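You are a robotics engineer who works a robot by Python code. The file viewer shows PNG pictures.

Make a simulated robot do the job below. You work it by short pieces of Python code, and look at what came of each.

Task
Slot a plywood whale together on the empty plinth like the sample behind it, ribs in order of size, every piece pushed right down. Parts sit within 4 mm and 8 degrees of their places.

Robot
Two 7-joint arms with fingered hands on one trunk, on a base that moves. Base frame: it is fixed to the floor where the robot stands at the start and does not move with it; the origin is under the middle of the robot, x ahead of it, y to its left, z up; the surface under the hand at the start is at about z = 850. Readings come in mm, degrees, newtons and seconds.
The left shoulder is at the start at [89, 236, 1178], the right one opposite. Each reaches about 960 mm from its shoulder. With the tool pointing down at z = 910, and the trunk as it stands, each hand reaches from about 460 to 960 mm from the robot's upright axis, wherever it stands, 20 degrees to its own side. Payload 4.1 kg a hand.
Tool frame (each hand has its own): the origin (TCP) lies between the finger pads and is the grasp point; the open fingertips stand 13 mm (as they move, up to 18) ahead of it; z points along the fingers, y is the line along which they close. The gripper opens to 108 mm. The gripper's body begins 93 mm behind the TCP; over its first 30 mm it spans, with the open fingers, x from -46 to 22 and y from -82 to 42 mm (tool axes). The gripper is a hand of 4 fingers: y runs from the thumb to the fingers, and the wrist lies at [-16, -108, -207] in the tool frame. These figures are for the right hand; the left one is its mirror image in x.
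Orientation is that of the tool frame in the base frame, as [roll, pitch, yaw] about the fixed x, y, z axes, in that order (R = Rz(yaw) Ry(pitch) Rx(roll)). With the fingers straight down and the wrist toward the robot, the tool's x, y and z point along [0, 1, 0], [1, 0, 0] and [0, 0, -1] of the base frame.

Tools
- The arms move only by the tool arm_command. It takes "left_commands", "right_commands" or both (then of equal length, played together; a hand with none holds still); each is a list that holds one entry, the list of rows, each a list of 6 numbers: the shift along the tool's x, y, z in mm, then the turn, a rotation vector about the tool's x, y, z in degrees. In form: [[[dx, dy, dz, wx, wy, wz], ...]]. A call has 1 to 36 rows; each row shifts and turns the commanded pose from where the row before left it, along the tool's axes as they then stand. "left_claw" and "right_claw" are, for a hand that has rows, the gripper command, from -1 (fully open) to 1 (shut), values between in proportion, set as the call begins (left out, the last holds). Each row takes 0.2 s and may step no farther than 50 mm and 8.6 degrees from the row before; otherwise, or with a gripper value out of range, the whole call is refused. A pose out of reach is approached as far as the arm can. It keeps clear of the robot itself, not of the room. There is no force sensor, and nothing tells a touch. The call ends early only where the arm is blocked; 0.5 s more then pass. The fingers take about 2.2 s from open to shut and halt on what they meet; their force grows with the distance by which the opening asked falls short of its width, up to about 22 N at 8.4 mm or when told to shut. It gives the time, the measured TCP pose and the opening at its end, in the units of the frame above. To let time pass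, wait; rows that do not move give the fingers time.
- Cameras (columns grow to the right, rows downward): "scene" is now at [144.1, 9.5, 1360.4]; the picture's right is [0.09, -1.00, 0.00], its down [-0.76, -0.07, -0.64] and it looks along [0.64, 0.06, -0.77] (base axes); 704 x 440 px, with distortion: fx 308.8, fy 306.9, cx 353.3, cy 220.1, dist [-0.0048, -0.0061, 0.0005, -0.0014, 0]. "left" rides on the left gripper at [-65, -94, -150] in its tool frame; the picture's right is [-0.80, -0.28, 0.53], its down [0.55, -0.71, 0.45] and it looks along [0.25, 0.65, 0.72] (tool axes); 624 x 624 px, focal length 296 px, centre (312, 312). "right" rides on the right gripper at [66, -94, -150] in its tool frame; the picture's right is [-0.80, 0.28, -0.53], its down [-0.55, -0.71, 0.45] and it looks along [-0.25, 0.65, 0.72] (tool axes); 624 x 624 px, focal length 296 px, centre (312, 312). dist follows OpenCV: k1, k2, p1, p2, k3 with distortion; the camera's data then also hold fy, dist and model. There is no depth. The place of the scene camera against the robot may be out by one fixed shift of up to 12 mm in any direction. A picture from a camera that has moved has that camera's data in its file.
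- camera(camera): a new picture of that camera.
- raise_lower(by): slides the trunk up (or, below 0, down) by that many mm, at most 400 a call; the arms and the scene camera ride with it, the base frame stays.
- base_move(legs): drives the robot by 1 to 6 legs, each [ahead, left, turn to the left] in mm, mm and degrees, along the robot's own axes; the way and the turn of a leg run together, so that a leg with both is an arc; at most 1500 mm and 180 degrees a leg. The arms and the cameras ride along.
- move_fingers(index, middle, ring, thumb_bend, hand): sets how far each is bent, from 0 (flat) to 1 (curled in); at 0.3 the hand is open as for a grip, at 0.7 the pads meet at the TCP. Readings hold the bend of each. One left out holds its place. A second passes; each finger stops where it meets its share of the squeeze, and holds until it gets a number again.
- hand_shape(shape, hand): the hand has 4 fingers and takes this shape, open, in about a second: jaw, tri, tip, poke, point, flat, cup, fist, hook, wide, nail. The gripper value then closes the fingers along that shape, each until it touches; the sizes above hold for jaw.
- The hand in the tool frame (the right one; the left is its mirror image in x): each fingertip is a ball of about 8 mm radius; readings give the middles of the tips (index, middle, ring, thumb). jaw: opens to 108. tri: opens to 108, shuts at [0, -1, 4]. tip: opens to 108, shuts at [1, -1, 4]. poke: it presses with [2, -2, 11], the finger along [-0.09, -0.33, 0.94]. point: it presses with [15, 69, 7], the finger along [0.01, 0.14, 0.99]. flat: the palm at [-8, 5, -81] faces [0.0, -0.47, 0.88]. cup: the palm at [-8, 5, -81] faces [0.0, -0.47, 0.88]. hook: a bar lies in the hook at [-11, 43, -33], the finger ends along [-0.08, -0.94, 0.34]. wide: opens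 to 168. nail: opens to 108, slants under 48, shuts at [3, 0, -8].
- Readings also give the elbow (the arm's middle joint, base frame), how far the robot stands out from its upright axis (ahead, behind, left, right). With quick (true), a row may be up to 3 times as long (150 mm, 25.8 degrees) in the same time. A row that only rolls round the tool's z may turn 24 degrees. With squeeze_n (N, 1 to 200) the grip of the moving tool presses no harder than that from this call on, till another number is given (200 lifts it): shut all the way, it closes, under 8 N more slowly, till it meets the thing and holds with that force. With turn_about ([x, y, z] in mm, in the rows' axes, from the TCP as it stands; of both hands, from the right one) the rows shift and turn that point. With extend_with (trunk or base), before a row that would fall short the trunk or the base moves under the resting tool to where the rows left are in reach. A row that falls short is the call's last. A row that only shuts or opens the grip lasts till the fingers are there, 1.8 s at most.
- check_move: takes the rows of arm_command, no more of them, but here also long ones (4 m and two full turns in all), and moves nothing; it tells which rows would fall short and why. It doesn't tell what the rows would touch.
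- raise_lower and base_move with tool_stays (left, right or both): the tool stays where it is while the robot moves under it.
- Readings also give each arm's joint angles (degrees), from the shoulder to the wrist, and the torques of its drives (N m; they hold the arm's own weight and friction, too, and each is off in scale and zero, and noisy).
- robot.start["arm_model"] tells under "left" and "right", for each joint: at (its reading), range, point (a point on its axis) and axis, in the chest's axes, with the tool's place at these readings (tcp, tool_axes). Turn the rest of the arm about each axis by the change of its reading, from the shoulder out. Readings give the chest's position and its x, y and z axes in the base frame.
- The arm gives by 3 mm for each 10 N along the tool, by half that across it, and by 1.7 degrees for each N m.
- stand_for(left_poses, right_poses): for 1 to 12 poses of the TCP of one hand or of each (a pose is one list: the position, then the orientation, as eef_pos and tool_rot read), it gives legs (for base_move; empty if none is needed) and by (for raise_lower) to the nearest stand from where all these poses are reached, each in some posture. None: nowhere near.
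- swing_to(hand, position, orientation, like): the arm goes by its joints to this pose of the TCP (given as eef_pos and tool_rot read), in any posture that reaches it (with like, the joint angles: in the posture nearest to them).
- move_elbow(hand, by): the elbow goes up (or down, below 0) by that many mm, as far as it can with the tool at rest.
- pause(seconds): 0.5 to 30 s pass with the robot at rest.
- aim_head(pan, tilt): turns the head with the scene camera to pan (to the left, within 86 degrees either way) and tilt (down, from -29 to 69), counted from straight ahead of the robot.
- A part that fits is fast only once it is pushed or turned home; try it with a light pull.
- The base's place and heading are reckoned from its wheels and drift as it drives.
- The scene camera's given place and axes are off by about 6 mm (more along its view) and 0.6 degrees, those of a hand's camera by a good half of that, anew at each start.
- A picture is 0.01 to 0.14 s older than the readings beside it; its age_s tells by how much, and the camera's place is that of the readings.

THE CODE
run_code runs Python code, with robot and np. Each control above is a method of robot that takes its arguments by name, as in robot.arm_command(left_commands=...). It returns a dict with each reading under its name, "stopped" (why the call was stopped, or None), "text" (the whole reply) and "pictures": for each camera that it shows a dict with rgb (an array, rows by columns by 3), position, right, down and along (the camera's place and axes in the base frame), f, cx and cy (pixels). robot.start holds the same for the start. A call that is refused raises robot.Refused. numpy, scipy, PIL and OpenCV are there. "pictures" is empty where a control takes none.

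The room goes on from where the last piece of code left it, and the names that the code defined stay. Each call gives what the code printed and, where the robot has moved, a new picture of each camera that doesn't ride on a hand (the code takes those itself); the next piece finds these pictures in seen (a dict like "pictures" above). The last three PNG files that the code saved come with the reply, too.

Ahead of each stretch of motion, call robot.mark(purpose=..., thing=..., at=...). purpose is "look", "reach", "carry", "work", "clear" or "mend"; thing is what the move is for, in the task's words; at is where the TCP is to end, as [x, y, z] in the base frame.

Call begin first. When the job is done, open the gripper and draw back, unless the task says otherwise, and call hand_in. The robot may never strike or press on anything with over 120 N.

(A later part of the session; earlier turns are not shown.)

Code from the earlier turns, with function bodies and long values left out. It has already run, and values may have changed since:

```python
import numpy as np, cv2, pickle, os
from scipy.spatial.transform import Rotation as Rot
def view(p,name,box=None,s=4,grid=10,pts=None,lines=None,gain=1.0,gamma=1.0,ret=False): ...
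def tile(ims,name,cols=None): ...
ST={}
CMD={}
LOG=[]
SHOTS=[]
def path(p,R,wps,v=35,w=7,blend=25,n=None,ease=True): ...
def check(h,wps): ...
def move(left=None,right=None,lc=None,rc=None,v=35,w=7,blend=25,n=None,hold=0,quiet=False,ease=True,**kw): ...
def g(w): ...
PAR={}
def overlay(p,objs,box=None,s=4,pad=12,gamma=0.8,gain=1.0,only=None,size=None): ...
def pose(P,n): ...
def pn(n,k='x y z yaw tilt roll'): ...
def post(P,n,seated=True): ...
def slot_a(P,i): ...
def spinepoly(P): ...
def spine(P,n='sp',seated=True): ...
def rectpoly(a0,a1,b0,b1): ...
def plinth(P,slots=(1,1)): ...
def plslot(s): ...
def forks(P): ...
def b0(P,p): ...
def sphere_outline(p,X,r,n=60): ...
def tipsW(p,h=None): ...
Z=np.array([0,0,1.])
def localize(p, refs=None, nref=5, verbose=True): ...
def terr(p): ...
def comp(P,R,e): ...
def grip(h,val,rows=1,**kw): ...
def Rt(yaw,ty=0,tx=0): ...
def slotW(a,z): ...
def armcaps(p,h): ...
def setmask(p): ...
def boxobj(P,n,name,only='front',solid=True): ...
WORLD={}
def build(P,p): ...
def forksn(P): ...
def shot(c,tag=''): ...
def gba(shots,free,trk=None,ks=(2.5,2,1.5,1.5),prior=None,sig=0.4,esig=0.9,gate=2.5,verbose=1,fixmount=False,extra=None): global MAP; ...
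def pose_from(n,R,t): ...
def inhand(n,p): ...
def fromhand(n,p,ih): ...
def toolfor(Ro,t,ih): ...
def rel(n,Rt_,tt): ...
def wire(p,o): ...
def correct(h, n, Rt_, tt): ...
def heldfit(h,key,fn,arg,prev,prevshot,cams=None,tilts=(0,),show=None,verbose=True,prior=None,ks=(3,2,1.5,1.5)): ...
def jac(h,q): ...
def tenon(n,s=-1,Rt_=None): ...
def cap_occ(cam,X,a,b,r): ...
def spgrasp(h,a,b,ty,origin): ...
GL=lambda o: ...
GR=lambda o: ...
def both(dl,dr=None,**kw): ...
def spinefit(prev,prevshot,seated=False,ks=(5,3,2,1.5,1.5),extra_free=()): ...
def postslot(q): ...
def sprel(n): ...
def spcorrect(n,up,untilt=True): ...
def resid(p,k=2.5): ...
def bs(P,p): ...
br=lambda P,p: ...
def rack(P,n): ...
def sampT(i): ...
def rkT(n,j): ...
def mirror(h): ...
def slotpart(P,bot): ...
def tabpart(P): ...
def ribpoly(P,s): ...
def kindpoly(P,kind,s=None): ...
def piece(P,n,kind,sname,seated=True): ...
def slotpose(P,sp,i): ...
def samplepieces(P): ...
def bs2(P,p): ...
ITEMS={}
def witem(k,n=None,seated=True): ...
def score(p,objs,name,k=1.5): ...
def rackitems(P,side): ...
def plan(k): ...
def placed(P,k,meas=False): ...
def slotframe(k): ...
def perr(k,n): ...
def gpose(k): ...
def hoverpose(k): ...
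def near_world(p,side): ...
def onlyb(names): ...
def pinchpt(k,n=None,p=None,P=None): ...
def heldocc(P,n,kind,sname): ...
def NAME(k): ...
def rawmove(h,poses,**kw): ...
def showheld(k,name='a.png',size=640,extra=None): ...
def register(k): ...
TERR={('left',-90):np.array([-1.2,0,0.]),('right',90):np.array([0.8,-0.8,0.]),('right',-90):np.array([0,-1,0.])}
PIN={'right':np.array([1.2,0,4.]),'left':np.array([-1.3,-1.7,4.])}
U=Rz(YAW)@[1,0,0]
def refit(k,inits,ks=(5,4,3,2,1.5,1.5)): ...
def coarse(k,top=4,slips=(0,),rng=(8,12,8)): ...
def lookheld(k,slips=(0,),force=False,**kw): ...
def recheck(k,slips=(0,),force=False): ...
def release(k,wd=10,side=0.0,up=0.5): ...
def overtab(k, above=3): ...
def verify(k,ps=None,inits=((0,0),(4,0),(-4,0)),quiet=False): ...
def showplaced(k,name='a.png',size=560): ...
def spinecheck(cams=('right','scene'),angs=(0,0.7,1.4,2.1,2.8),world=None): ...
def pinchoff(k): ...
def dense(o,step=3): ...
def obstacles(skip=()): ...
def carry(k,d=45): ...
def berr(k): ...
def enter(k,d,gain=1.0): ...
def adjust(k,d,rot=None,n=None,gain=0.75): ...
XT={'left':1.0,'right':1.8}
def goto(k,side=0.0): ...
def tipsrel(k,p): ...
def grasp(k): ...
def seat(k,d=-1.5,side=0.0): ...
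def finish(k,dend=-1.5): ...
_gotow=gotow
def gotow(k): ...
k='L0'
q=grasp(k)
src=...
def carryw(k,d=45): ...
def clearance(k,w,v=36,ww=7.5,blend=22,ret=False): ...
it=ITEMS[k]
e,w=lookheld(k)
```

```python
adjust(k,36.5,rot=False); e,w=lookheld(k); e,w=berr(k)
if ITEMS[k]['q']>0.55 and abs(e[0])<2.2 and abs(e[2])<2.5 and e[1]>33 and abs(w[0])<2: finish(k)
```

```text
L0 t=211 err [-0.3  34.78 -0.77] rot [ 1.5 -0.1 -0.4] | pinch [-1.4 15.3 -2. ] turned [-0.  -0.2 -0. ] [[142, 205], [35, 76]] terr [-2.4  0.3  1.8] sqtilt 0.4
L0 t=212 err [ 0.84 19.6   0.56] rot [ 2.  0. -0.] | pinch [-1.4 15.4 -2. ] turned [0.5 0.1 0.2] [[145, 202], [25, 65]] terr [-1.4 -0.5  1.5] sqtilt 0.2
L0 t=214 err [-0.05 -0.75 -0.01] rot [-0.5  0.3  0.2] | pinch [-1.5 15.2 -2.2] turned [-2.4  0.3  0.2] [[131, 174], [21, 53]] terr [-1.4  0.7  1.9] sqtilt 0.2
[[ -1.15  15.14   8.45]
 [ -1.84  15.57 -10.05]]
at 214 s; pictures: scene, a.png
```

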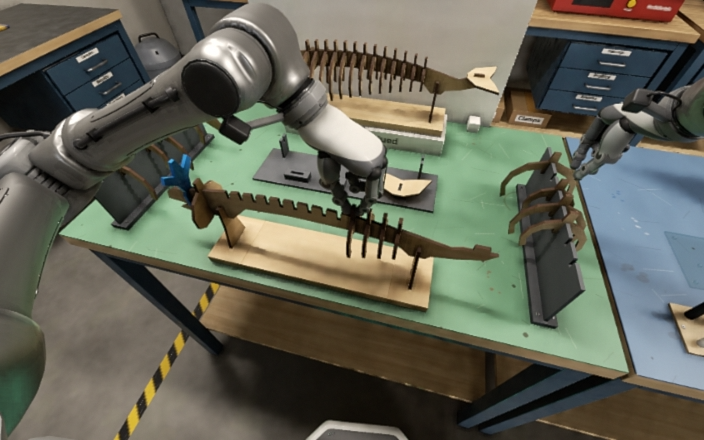

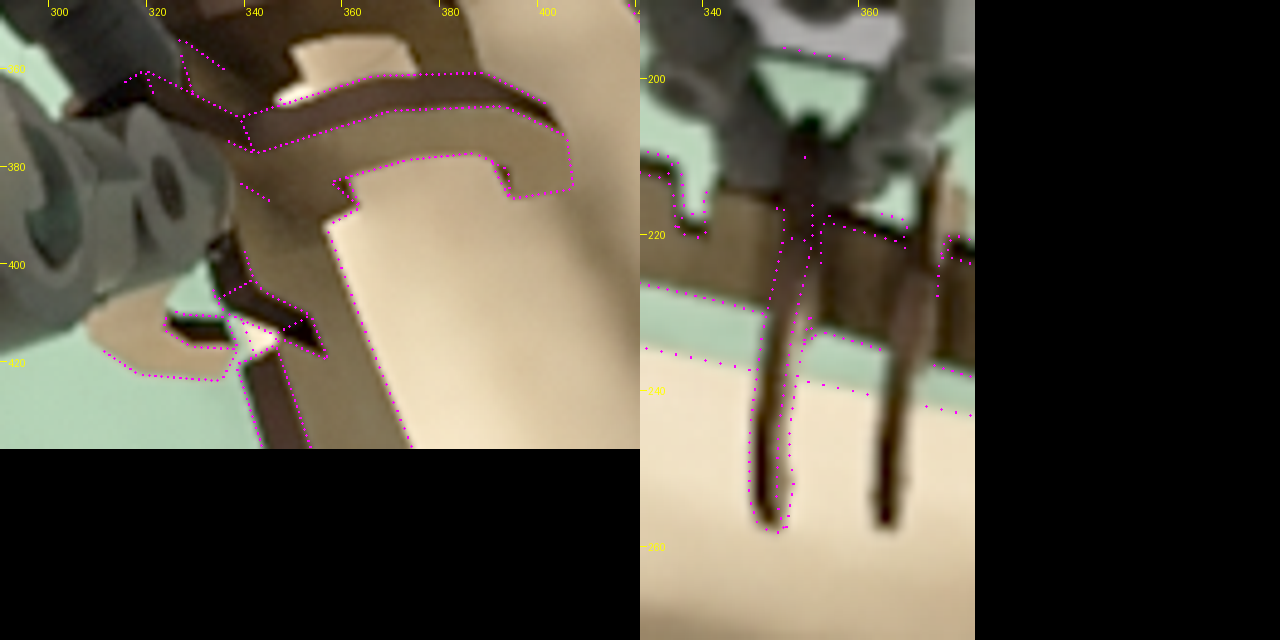

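```python
src='''
def letgo(k,wd=10.5):
    it=ITEMS[k]; h=it['h']; tr=tipsrel(k,it['p']); y=it['p']['st'][h+'_fingertips'][0][1]
    side=float(np.clip(12-(tr[0,2]+11.3+(wd-10)/2-y),-2,2))
    release(k,wd,side=side); register(k); ps=verify(k); tr=tipsrel(k,ps[0]); print('side %.1f'%side,tr.round(1).tolist())
    s=float(np.clip(12.1-tr[0,2],-1.5,1.5)); ok=abs(PAR[k+'ob'])<1.5 and tr[1,2]+s<-11.2
    return ok,(s if abs(s)>0.5 else 0.0)
def tcpclear(k):
    T,names=obstacles(); h=ITEMS[k]['h']; ps=path(*CMD[h],gotow(k),38,7.5,18,n=50,ease=False); out=[]
    for q,Q in ps:
        d,i=T.query(q); nm=names[i]
        if out and out[-1][0]==nm: out[-1][1]=min(out[-1][1],d)
        else: out.append([nm,d])
    return ' '.join('%s:%.0f'%tuple(x) for x in out)
'''
open('/workdir/runs/start0/lib17.py','w').write(src); exec(compile(src,'/workdir/runs/start0/lib17.py','exec'))
ok,s=letgo(k); print(ok,s,tcpclear('L3'))
if ok:
    goto('L3',side=s)
    k='R4'; q=grasp(k); w=carryw(k); print(clearance(k,w)); print(check('right',w)[:30])
    overlay(q,build(PAR,q),only=[ITEMS[k]['n']],size=600,gamma=0.6).save('a.png')
```

```text
L0 slot 11 offset [-0.01 -0.73  0.04] rot [-0.3 -0.  -0. ] [[133, 178], [23, 56]]
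side 1.2 [[-1.0, 14.5, 10.9], [-1.0, 15.9, -10.6]]
False 1.2268424675043033 L0:8 sq:72 R0:76 L3:25
at 215 s; pictures: scene
```

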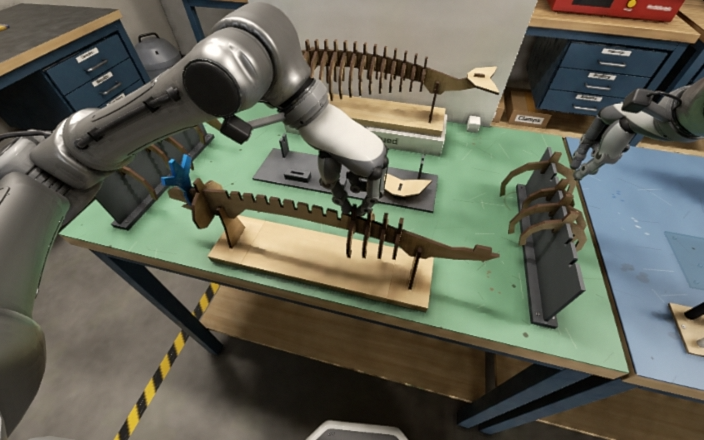

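```python
print(ST['left_fingertips'],ST['left_grip_width'],ST['time'])
for s_,c_ in LOG[-3:]: print(s_['time'],s_['left_fingertips'],s_['left_grip_width'])
p=shot('left'); print(ST['left_fingertips'],ST['left_grip_width'],ST['time'])
tile([view(x,'',(270,320,400,450),5,20,ret=True,gamma=0.6) for x in (ITEMS['L0']['p'],ITEMS['L0']['vs'][0],ITEMS['L5']['vs'][0])],'a.png')
```

```text
[[-0.8, 11.2, 4.2], [10.1, -4.5, -54.0], [26.6, -7.1, -63.1], [-0.7, -10.3, 2.8]] 7.2 215.0
212.5 [[-0.8, 9.2, 3.3], [10.1, -4.5, -54.0], [26.6, -7.1, -63.1], [-1.4, -9.3, 2.8]] 5.5
214.3 [[-0.8, 9.2, 3.3], [10.1, -4.5, -54.0], [26.6, -7.1, -63.1], [-1.4, -9.3, 2.8]] 5.8
215.0 [[-0.8, 11.2, 4.2], [10.1, -4.5, -54.0], [26.6, -7.1, -63.1], [-0.7, -10.3, 2.8]] 7.2
[[-0.8, 11.2, 4.2], [10.1, -4.5, -54.0], [26.6, -7.1, -63.1], [-0.7, -10.3, 2.8]] 7.2 215.0
at 215 s; pictures: a.png
```

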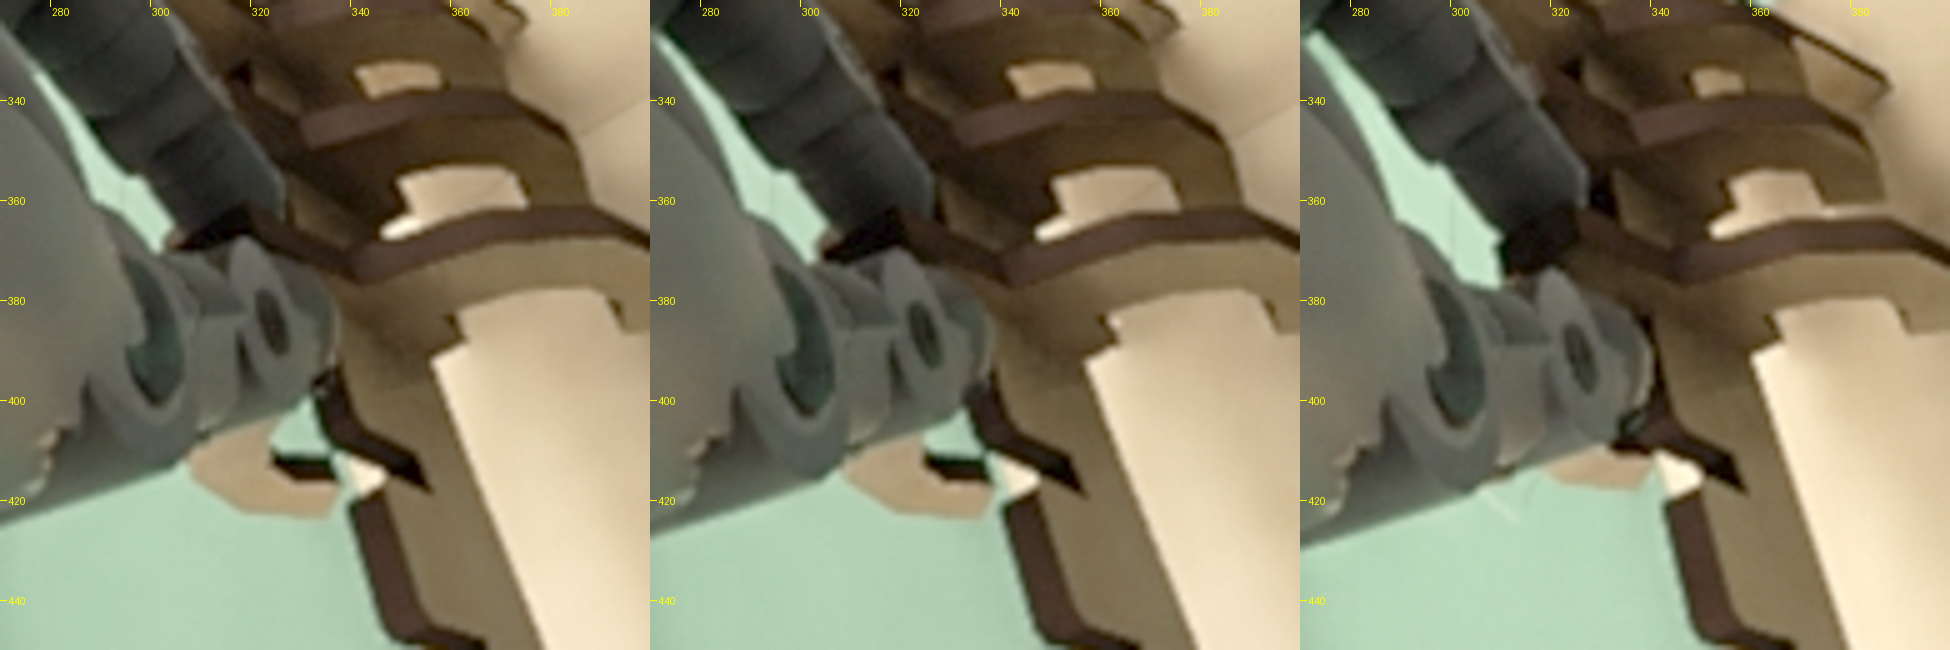

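```python
src='''
def goto(k,side=0.0,wd=None):
    it=ITEMS[k]; h=it['h']; p,R=CMD[h]; w=gotow(k)
    w[0]=(w[0][0]+R[:,1]*side,R); ps=path(p+R[:,1]*side+Z*2,R,w,38,7.5,18)
    robot.mark(purpose='reach',thing=NAME(k),at=[float(x) for x in gpose(k)[0]])
    rawmove(h,[(p+R[:,1]*side+Z*2,R)]*(1 if side or wd else 0)+ps,**({h+'_claw':g(wd)} if wd else {}))
def letgo(k,wd=12.5):
    it=ITEMS[k]; h=it['h']; tr=tipsrel(k,it['p']); y=it['p']['st'][h+'_fingertips'][0][1]
    side=float(np.clip(11.8-(tr[0,2]+11.2+(wd-10)/2-y),-2,2))
    release(k,wd,side=side); register(k); ps=verify(k); tr=tipsrel(k,ps[0]); print('side %.1f'%side,tr.round(1).tolist(),ST[h+'_grip_width'])
    s=float(np.clip(min(12.1-tr[0,2],-(tr[0,2]+tr[1,2])/2),-1.5,1.5)); s=s if abs(s)>0.6 else 0.0; ok=abs(PAR[k+'ob'])<1.5 and tr[1,2]+s<-10.8
    return ok,s
'''
open('/workdir/runs/start0/lib18.py','w').write(src); exec(compile(src,'/workdir/runs/start0/lib18.py','exec'))
goto('L3',wd=14); print(ST['left_fingertips'],ST['left_grip_width'])
k='R4'; q=grasp(k); w=carryw(k); print(clearance(k,w)); print(check('right',w)[:30])
overlay(q,build(PAR,q),only=[ITEMS[k]['n']],size=600,gamma=0.6).save('a.png')
```

```text
[[-1.4, 14.4, 3.7], [8.6, -4.1, -51.3], [27.2, -6.4, -60.5], [-0.6, -15.2, 2.7]] 14.1
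hover R4 terr [ 0.35 -4.34  2.33] moved [-0.03 -0.2   0.01] (185, 0.2)
gripped: pinch in piece [ 0.62 14.23 -0.79] tilt/roll -2.1 -0.5 [0.7, 9.6, 5.2] [1.2, -9.3, 3.0] (162, 0.16)
kr:1 R3:27 R2:67 sq:64 L2:24 R1:22 L5:22 L0:13
every row is in reach
right fi
at 222 s; pictures: scene, a.png
```

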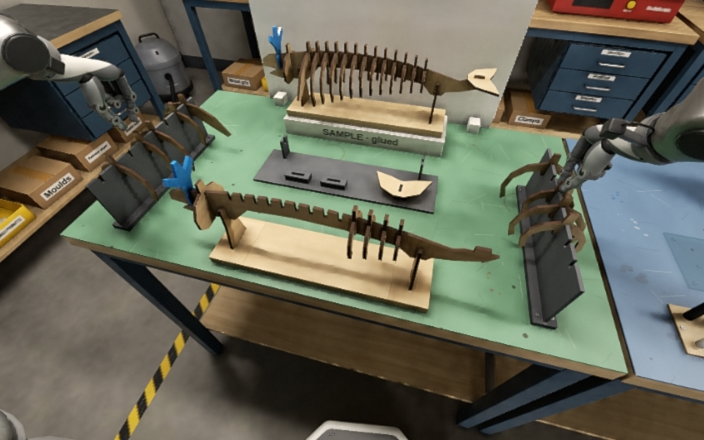

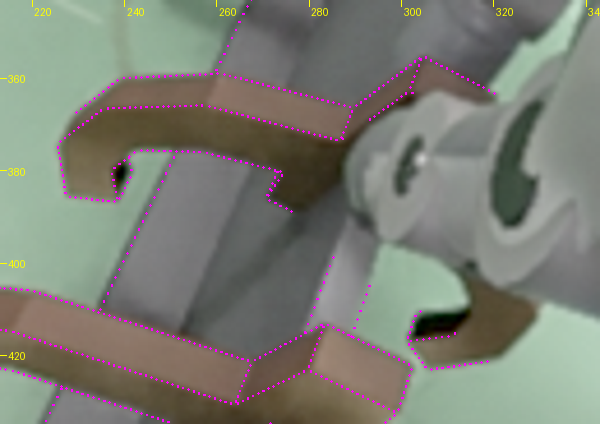

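```python
ITEMS[k]['high']=6
carry(k,44); e,w=lookheld(k); showheld(k)
```

```text
R4 t=226 err [-1.42 40.84  4.1 ] rot [-9.8  3.2 -1.3] | pinch [ 1.  15.4 -1.1] turned [-7.9  3.4 -1.4] [[42, 108], [16, 98]] terr [ 0.3  1.4 -2.4] sqtilt 0.0
at 227 s; pictures: scene, a.png
```

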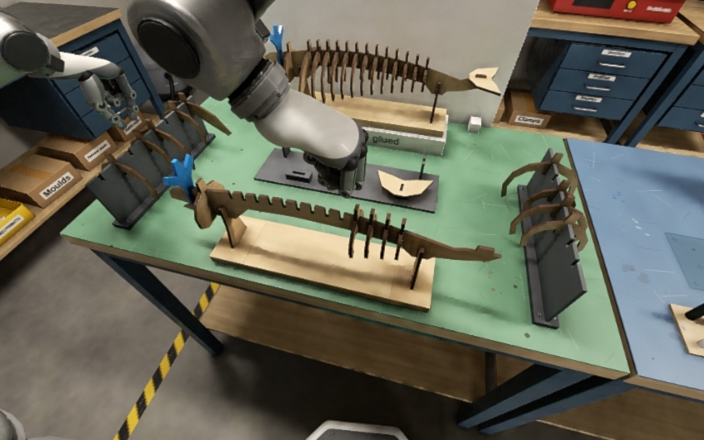

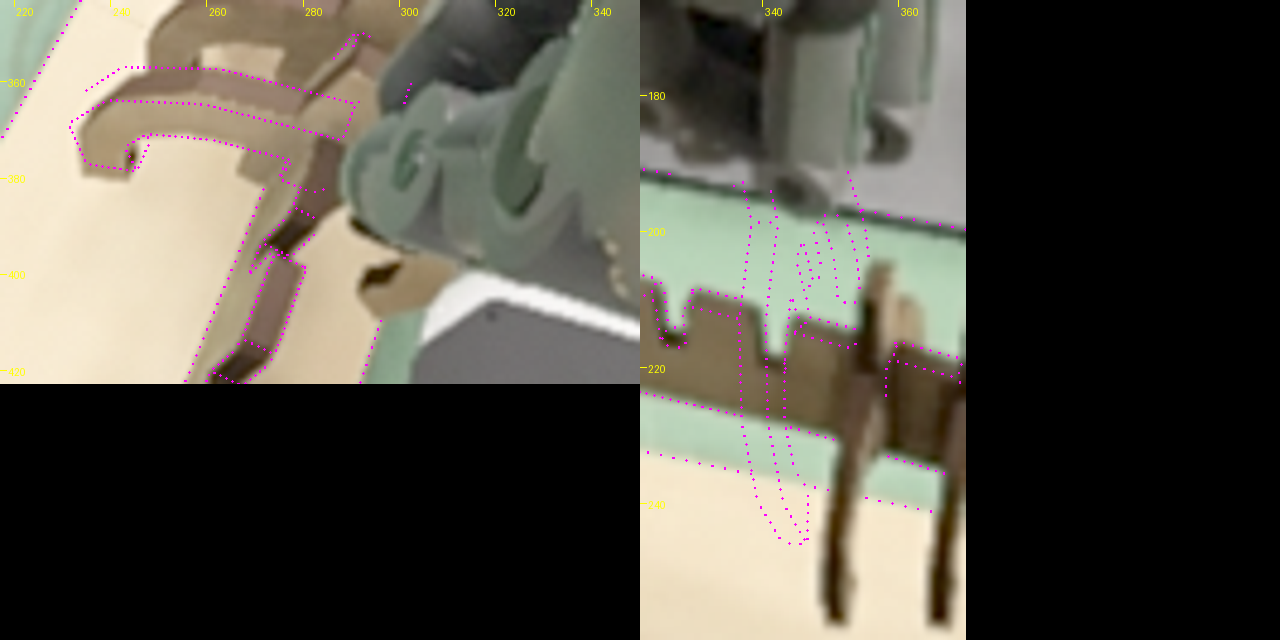

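```python
print(ST['right_fingertips'],ST['right_grip_width'])
WORLD['R4']=ITEMS['R4']['hoverp']['world']['R4']; print(WORLD['R4'])
p=shot('scene'); near_world(p,'R'); old=[x for x in SHOTS if x['cam']=='scene' and x['tag']=='check L0'][-1]
tile([view(x,'',(480,130,620,340),4,20,ret=True,gamma=0.7) for x in (old,p)]+[overlay(p,build(PAR,p),box=(480,130,620,340),s=4,gamma=0.7)],'a.png')
```

```text
[[2.0, 4.3, 5.3], [-9.5, -3.8, -55.2], [-26.2, -6.7, -64.0], [1.2, -8.9, 4.0]] 0.0
('piece', ('R4', 'rib', 'R4s', True))
at 227 s; pictures: a.png
```

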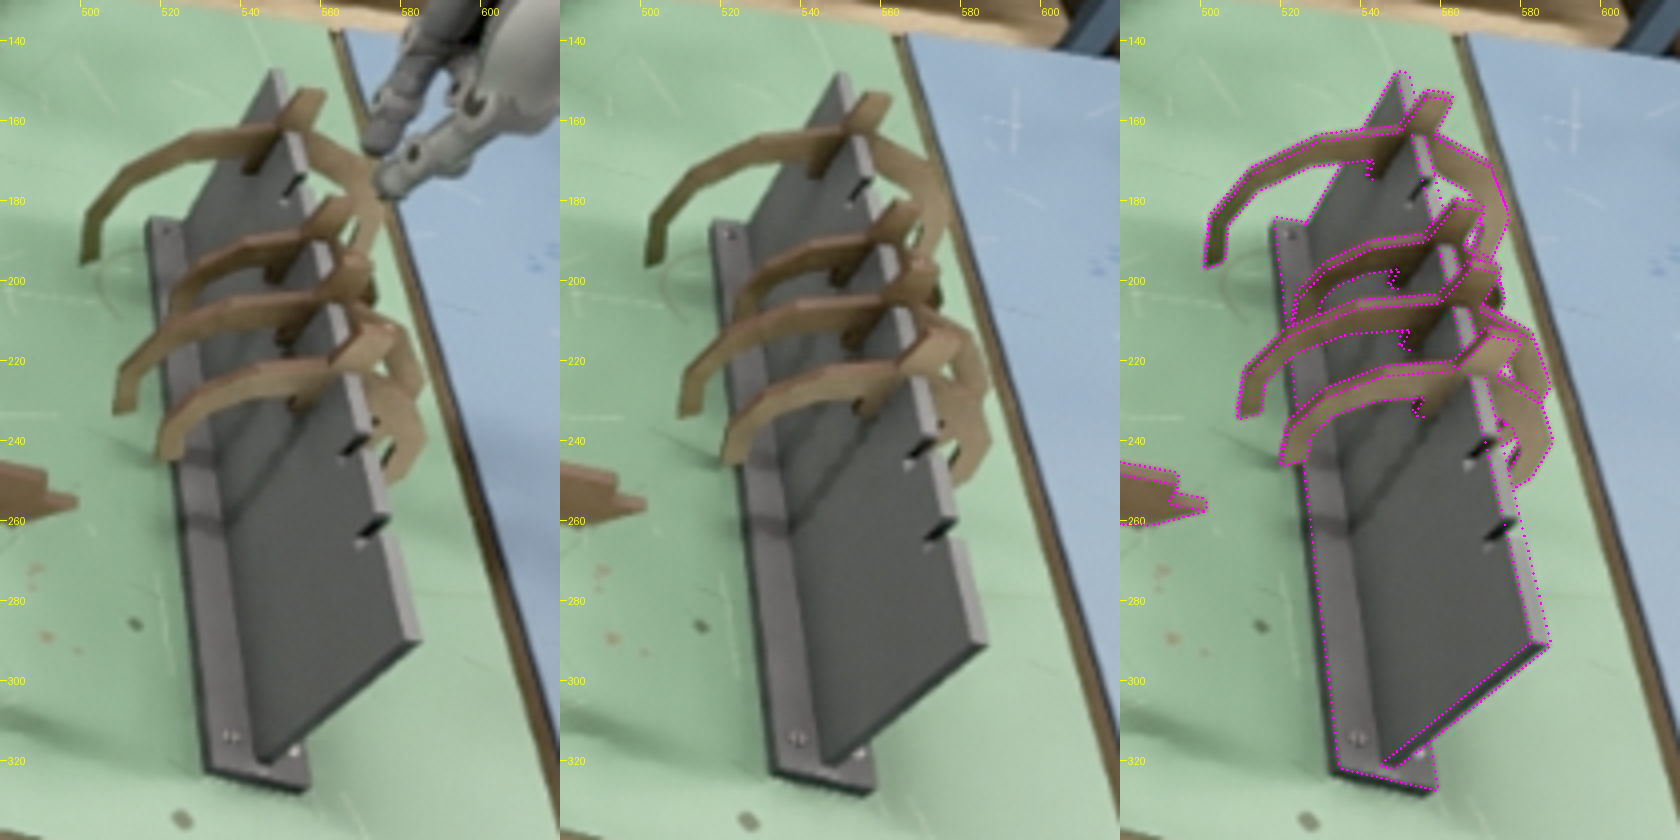

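```python
src='''
def liftoff(k):
    it=ITEMS[k]; h=it['h']; p,R=CMD[h]; R1,t1=pose(PAR,it['n']); R0,t0=pose(PAR,k)
    off=(t1+R1[:,1]*it['gb'])-(t0+R0[:,1]*it['gb']); off[2]=0; off=off*np.minimum(1,2/max(np.linalg.norm(off),1e-6))
    w=carryw(k); robot.mark(purpose='carry',thing=NAME(k),at=[float(x) for x in w[-1][0]-Z*45])
    top=w[0][0][2]-p[2]-it.get('lift',0)-14; zs=[1.5,5,10,17,27,42]
    m=int(np.ceil((top-42)/26)); zs+=list(np.linspace(42,top,m+1)[1:])
    rawmove(h,[(p-off+Z*z,R) for z in zs]); print('lifted, off',off.round(1),'width',ST[h+'_grip_width'],ST[h+'_fingertips'][0],ST[h+'_fingertips'][3])
    return ST[h+'_grip_width']>3.5
def carry(k,d=45):
    it=ITEMS[k]; w=carryw(k,d)
    robot.mark(purpose='carry',thing=NAME(k),at=[float(x) for x in w[-1][0]-Z*d])
    move(**{it['h']:w},v=36,w=7.5,blend=22,quiet=True)
'''
open('/workdir/runs/start0/lib19.py','w').write(src); exec(compile(src,'/workdir/runs/start0/lib19.py','exec'))
k='R4'; p,R=CMD['right']; a,b=hoverpose(k)
robot.mark(purpose='mend',thing=NAME(k),at=[float(x) for x in gpose(k)[0]])
move(right=[(p+Z*15,R),(np.r_[a[:2],a[2]+38],b),(a+np.array([0,3,-1.5]),b)],rc=g(15),v=38,w=7.5,blend=18,quiet=True)
q=grasp(k)
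overlay(q,build(PAR,q),only=[ITEMS[k]['n']],size=600,gamma=0.6).save('a.png')
```

```text
hover R4 terr [-2.13 -4.18  1.28] moved [ 0.12 -0.27  0.09] (168, 0.21)
gripped: pinch in piece [ 1.47 14.94  1.03] tilt/roll -0.1 0.1 [0.5, 9.4, 4.4] [0.6, -10.1, 3.4] (161, 0.2)
at 232 s; pictures: scene, a.png
```

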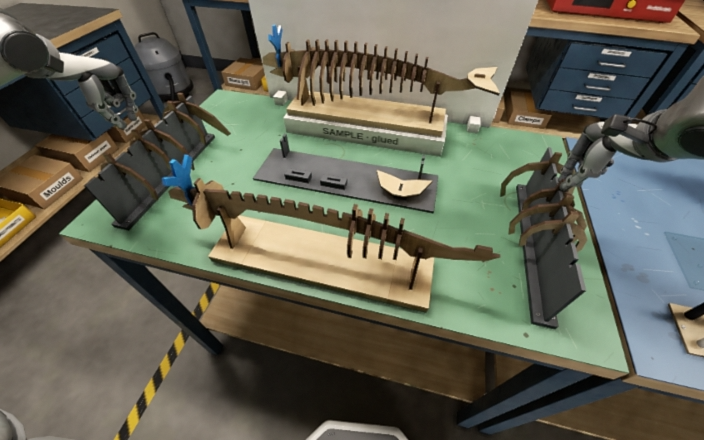

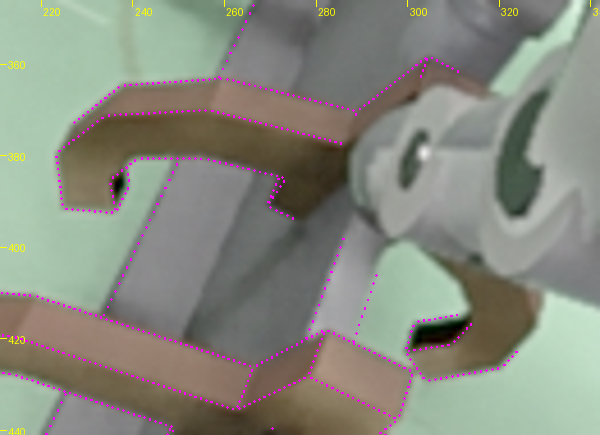

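```python
XT['right']=0.0
sq0={f:PAR[f] for f in pn('sq')}
if liftoff(k):
    lookheld(k); PAR.update(sq0); print(clearance(k,carryw(k)))
    if ITEMS[k]['q']>0.55 and abs(pinchpt(k)[1]-15)<3:
        carry(k,44); e,w=lookheld(k)
    showheld(k)
```

```text
lifted, off [-0.2  0.   0. ] width 3.6 [0.5, 9.4, 4.4] [0.6, -10.1, 3.4]
R4 t=234 err [183.9   64.43 360.81] rot [ 3.4 91.  -4. ] | pinch [ 1.4 15.   0.8] turned [ 4.6  0.7 -0.4] [[140, 202], [98, 150]] terr [ 0.  -0.4  1.6] sqtilt 0.2
R3:27 R2:59 sq:67 L2:29 R1:27 L5:26 L0:19 sq:15
R4 t=238 err [-2.36 43.91  2.32] rot [-2.2 -0.3 -0.1] | pinch [ 1.4 16.   0.4] turned [-1.9 -0.3  0. ] [[153, 194], [67, 100]] terr [-2.1 -0.3  0.8] sqtilt 0.0
at 238 s; pictures: scene, a.png
```

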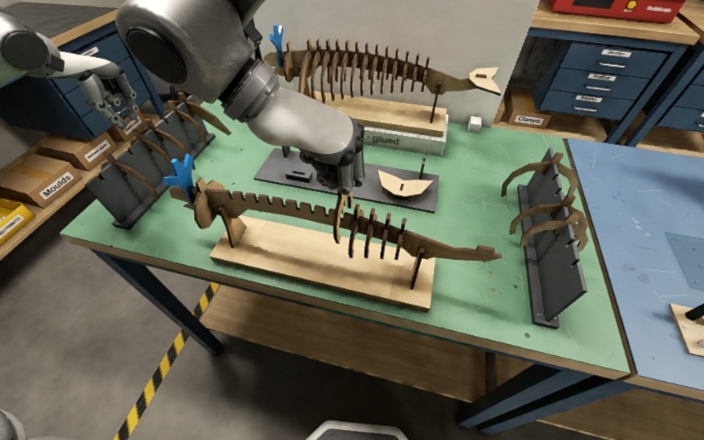

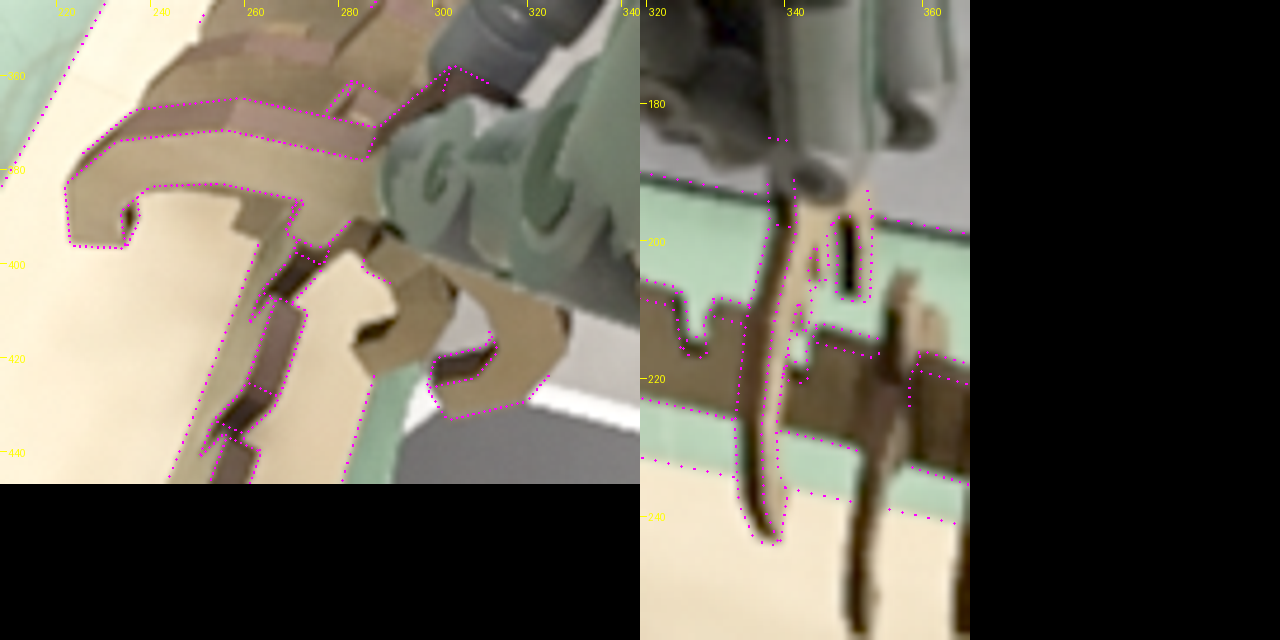

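```python
exec(src.replace('>3.5','>2.0'))
def place(k,rot=None):
    adjust(k,36,rot=rot); e,w=lookheld(k); e,w=berr(k)
    if ITEMS[k]['q']>0.55 and abs(e[0])<2.2 and abs(e[2])<2.5 and e[1]>33.5 and abs(w[0])<2.2 and abs(w[1])<3: return finish(k)
    showheld(k); print('PAUSED at 36'); return False
place(k)
```

```text
R4 t=239 err [ 1.33 35.09  1.67] rot [ 0.1 -0.4  0.2] | pinch [ 1.4 16.   0.4] turned [-0.1 -0.1  0.1] [[146, 193], [55, 91]] terr [-0.8 -1.5 -0.1] sqtilt 0.1
R4 t=240 err [ 1.2  20.04 -0.01] rot [ 0.1 -0.4  0. ] | pinch [ 1.4 15.8  0.5] turned [-0.   0.1 -0.2] [[147, 192], [40, 79]] terr [ 0.2 -1.7 -0.2] sqtilt 0.1
R4 t=242 err [-0.08 -0.6   0.29] rot [-1.4 -0.1 -0.3] | pinch [ 1.6 14.5  0.2] turned [-1.5  0.4 -0.4] [[131, 176], [32, 58]] terr [ 0.4 -0.7 -0.6] sqtilt 0.1
[[  1.43  13.34   7.39]
 [  1.3   13.95 -10.37]]
at 242 s; pictures: scene, a.png
```

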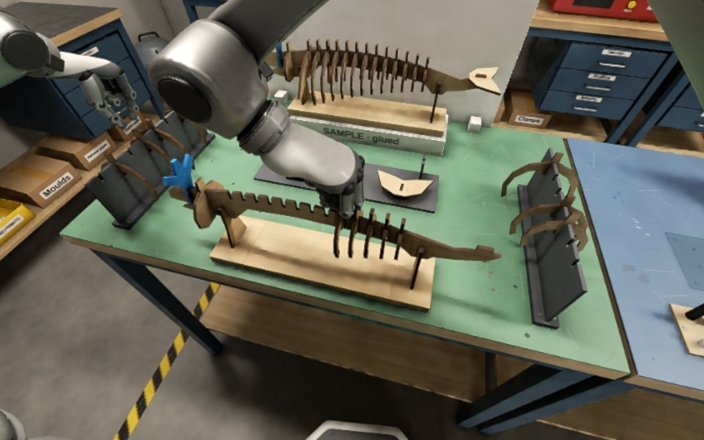

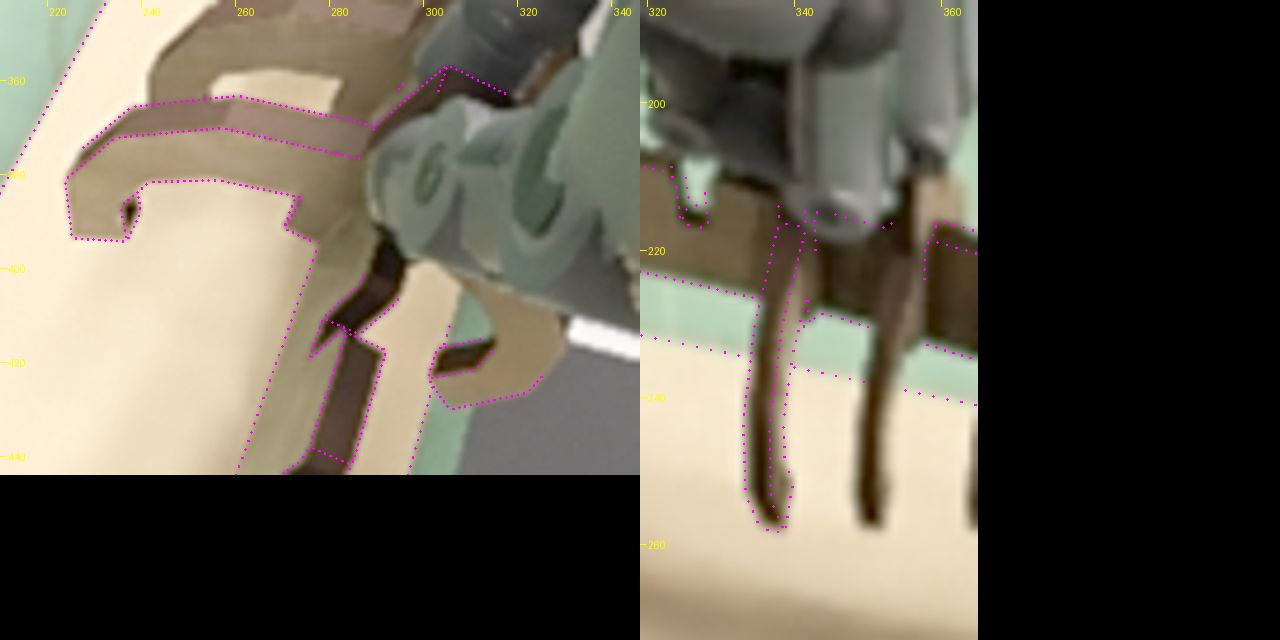

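```python
def pick(k):
    q=grasp(k); sq0={f:PAR[f] for f in pn('sq')}
    if not liftoff(k): print('LOST'); return False
    lookheld(k); PAR.update(sq0); showheld(k)
    print(clearance(k,carryw(k)),check(ITEMS[k]['h'],carryw(k))[:22])
    return ITEMS[k]['q']>0.55 and abs(pinchpt(k)[1]-15)<3.5
ok,s=letgo(k); print(ok,s,tcpclear('R2'))
if ok:
    goto('R2',side=s)
    k='L3'; ITEMS[k].update(bow=35,arc=0,lift=0); print(pick(k))
```

```text
R4 slot 10 offset [0.1  0.05 0.48] rot [ 0.2  0.2 -0.1] [[141, 188], [28, 67]]
side -0.4 [[1.4, 13.9, 12.2], [0.8, 14.7, -16.1]] 10.3
True 0.0 R4:8 L0:52 L5:55 R1:58 L2:62 sq:93 R2:25
hover L3 terr [-1.81 -0.43  0.75] moved [ 0.06 -0.02 -0.02] (221, 0.21)
gripped: pinch in piece [ 1.11 15.44 -0.97] tilt/roll 1.8 0.0 [-1.1, 9.1, 3.7] [-0.6, -10.6, 4.2] (238, 0.15)
lifted, off [ 0.8 -0.1  0. ] width 0.7 [-1.0, 8.4, 5.4] [-0.6, -10.6, 4.2]
LOST
False
at 252 s; pictures: scene
```

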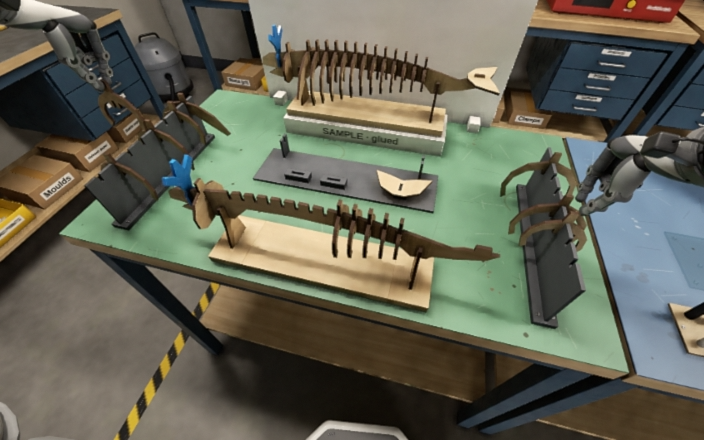

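```python
exec(src.replace("ST[h+'_grip_width']>3.5","ST[h+'_fingertips'][0][1]-ST[h+'_fingertips'][3][1]>16"))
sq0={f:PAR[f] for f in pn('sq')}; lookheld(k); PAR.update(sq0); showheld(k)
for bow,arc in((35,0),(50,0),(0,40),(30,30)):
    ITEMS[k].update(bow=bow,arc=arc); print(bow,arc,clearance(k,carryw(k)),check('left',carryw(k))[:22])
```

```text
L3 t=252 err [ 123.44   69.39 -466.72] rot [ 2.3 89.7 -1.3] | pinch [ 1.1 15.6 -1.2] turned [ 0.2 -0.4  0.3] [[179, 267], [86, 132]] terr [-1.8  3.   2.4] sqtilt 0.3
35 0 L4:46 R0:40 R5:57 sq:35 R4:22 sq:15 every row is in reach

50 0 L4:43 R0:52 sq:35 R4:22 sq:15 every row is in reach

0 40 L4:53 R0:38 sq:49 R4:22 sq:15 every row is in reach

30 30 L4:49 R0:48 sq:44 R4:22 sq:15 every row is in reach
at 252 s; pictures: scene, a.png
```

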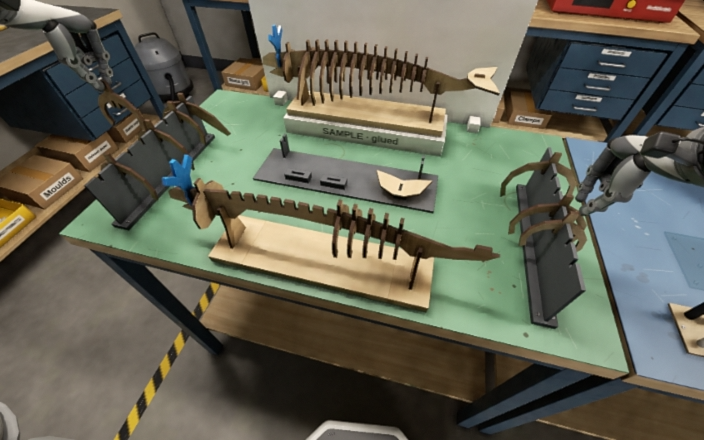

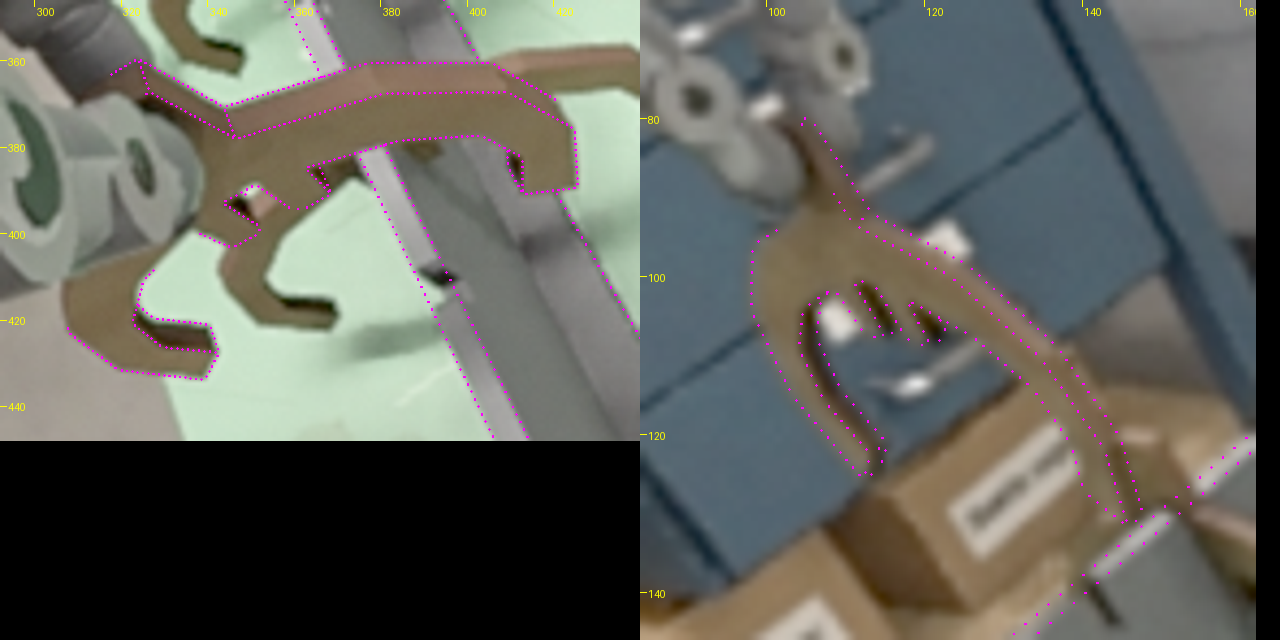

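```python
ITEMS[k].update(bow=35,arc=5,high=4); TERR['left',-90]=np.array([-2.2,0.3,0.8])
carry(k,43); e,w=lookheld(k); showheld(k)
```

```text
L3 t=257 err [ 0.23 43.68  0.91] rot [0.2 0.5 0.1] | pinch [ 1.2 15.6 -1. ] turned [0.4 0.5 0.3] [[199, 269], [78, 109]] terr [-2.4 -0.2  1.4] sqtilt 0.5
at 257 s; pictures: scene, a.png
```

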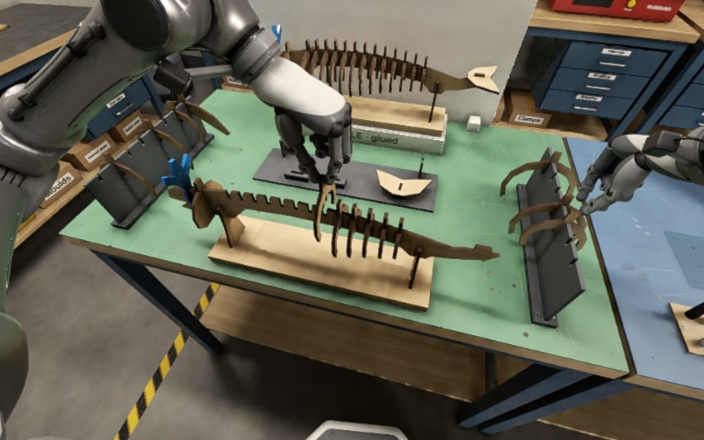

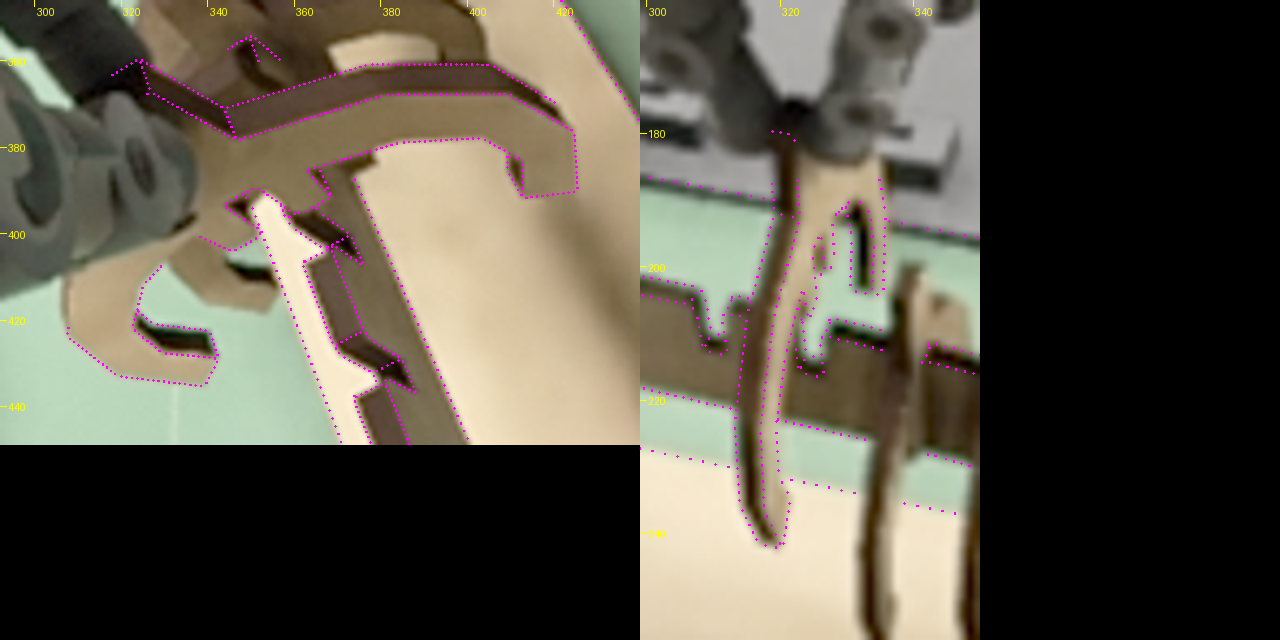

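```python
finish(k)
```

```text
L3 t=258 err [-0.21 20.14  0.22] rot [0.6 0.5 0.6] | pinch [ 1.1 15.9 -1.2] turned [ 0.3 -0.   0. ] [[196, 266], [66, 96]] terr [-2.3 -0.5  1.8] sqtilt 0.3
L3 t=260 err [ 0.05 -0.03  0.01] rot [0.1 0.1 1.1] | pinch [ 1.  15.6 -1.2] turned [-0.5 -0.3  0.6] [[172, 243], [49, 73]] terr [-2.9 -0.7  3. ] sqtilt 0.4
[[  0.57  14.57   9.02]
 [  0.73  14.97 -10.01]]
at 260 s; pictures: scene, a.png
```

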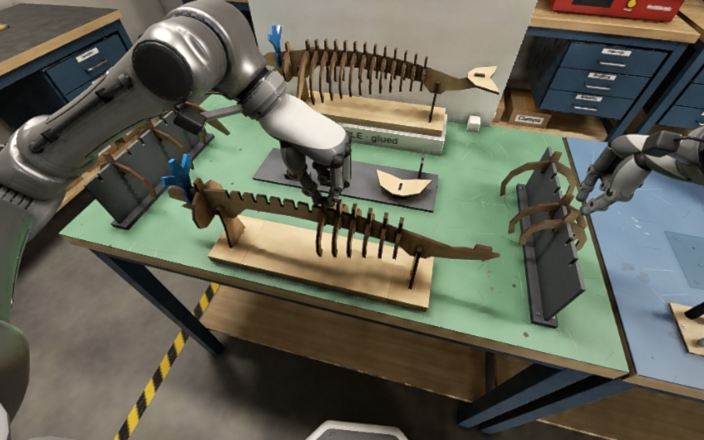

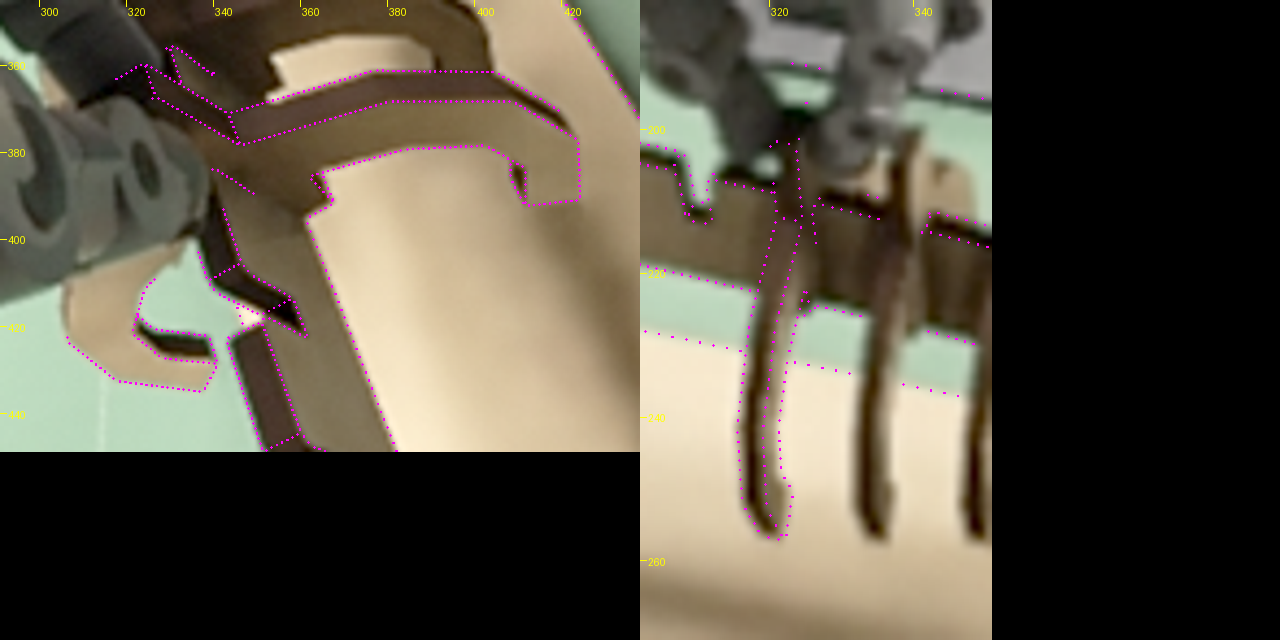

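```python
ok,s=letgo(k); print(ok,s,tcpclear('L6'))
if ok:
    goto('L6',side=s)
    k='R2'; ITEMS[k].update(high=6); print(pick(k))
```

```text
L3 slot 9 offset [ 0.14 -0.71  0.14] rot [-0.1  0.  -0.1] [[178, 244], [56, 82]]
side -1.3 [[0.9, 16.4, 12.4], [1.7, 15.1, -16.5]] 9.2
True 0.0 L3:8 sq:82 R0:112 L4:127 L6:25
hover R2 terr [-0.43  0.73  1.28] moved [ 0.02 -0.25  0.02] (200, 0.16)
gripped: pinch in piece [-1.12 14.99  1.57] tilt/roll -1.7 0.0 [1.4, 8.1, 4.8] [0.8, -10.9, 2.9] (202, 0.17)
lifted, off [-0.4 -0.2  0. ] width 2.1 [1.4, 8.1, 4.8] [-0.8, -11.7, 3.6]
R2 t=271 err [107.53  72.69 413.48] rot [ 0.3 91.7  0.8] | pinch [-1.  15.6  1.8] turned [1.1 1.6 0.8] [[177, 224], [161, 207]] terr [ 1.  -4.   1.1] sqtilt 0.2
R3:50 kr:46 sq:47 L2:24 R1:23 L5:25 L0:27 R4:31 L3:15 every row is in reach

True
at 271 s; pictures: scene, a.png
```

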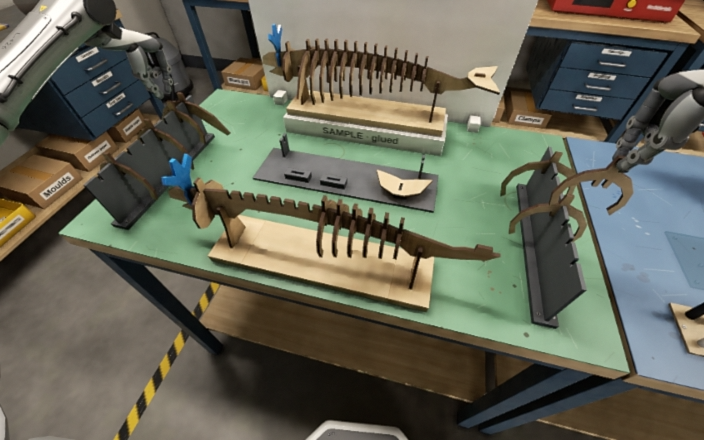

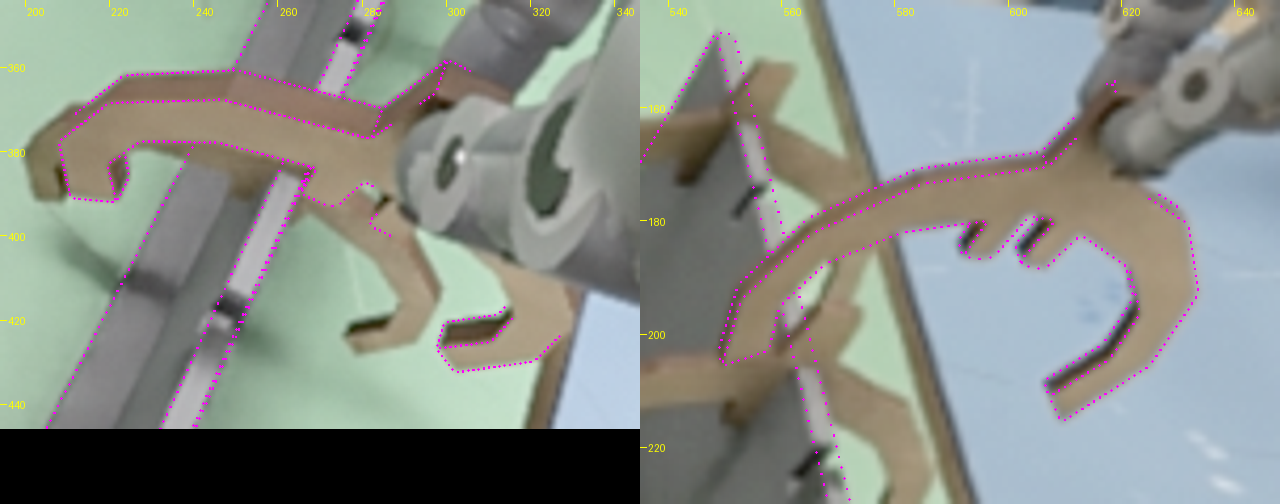

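```python
ITEMS[k].update(lift=8); TERR['right',-90]=np.array([-0.8,-0.5,0.])
carry(k,44); e,w=lookheld(k); showheld(k)
```

```text
R2 t=275 err [ 0.77 44.4  -2.12] rot [ 1.6 -0.  -0.4] | pinch [-1.3 15.5  1.7] turned [ 1.6  0.1 -0.5] [[176, 236], [85, 119]] terr [0.2 1.2 0.2] sqtilt 0.1
at 275 s; pictures: scene, a.png
```

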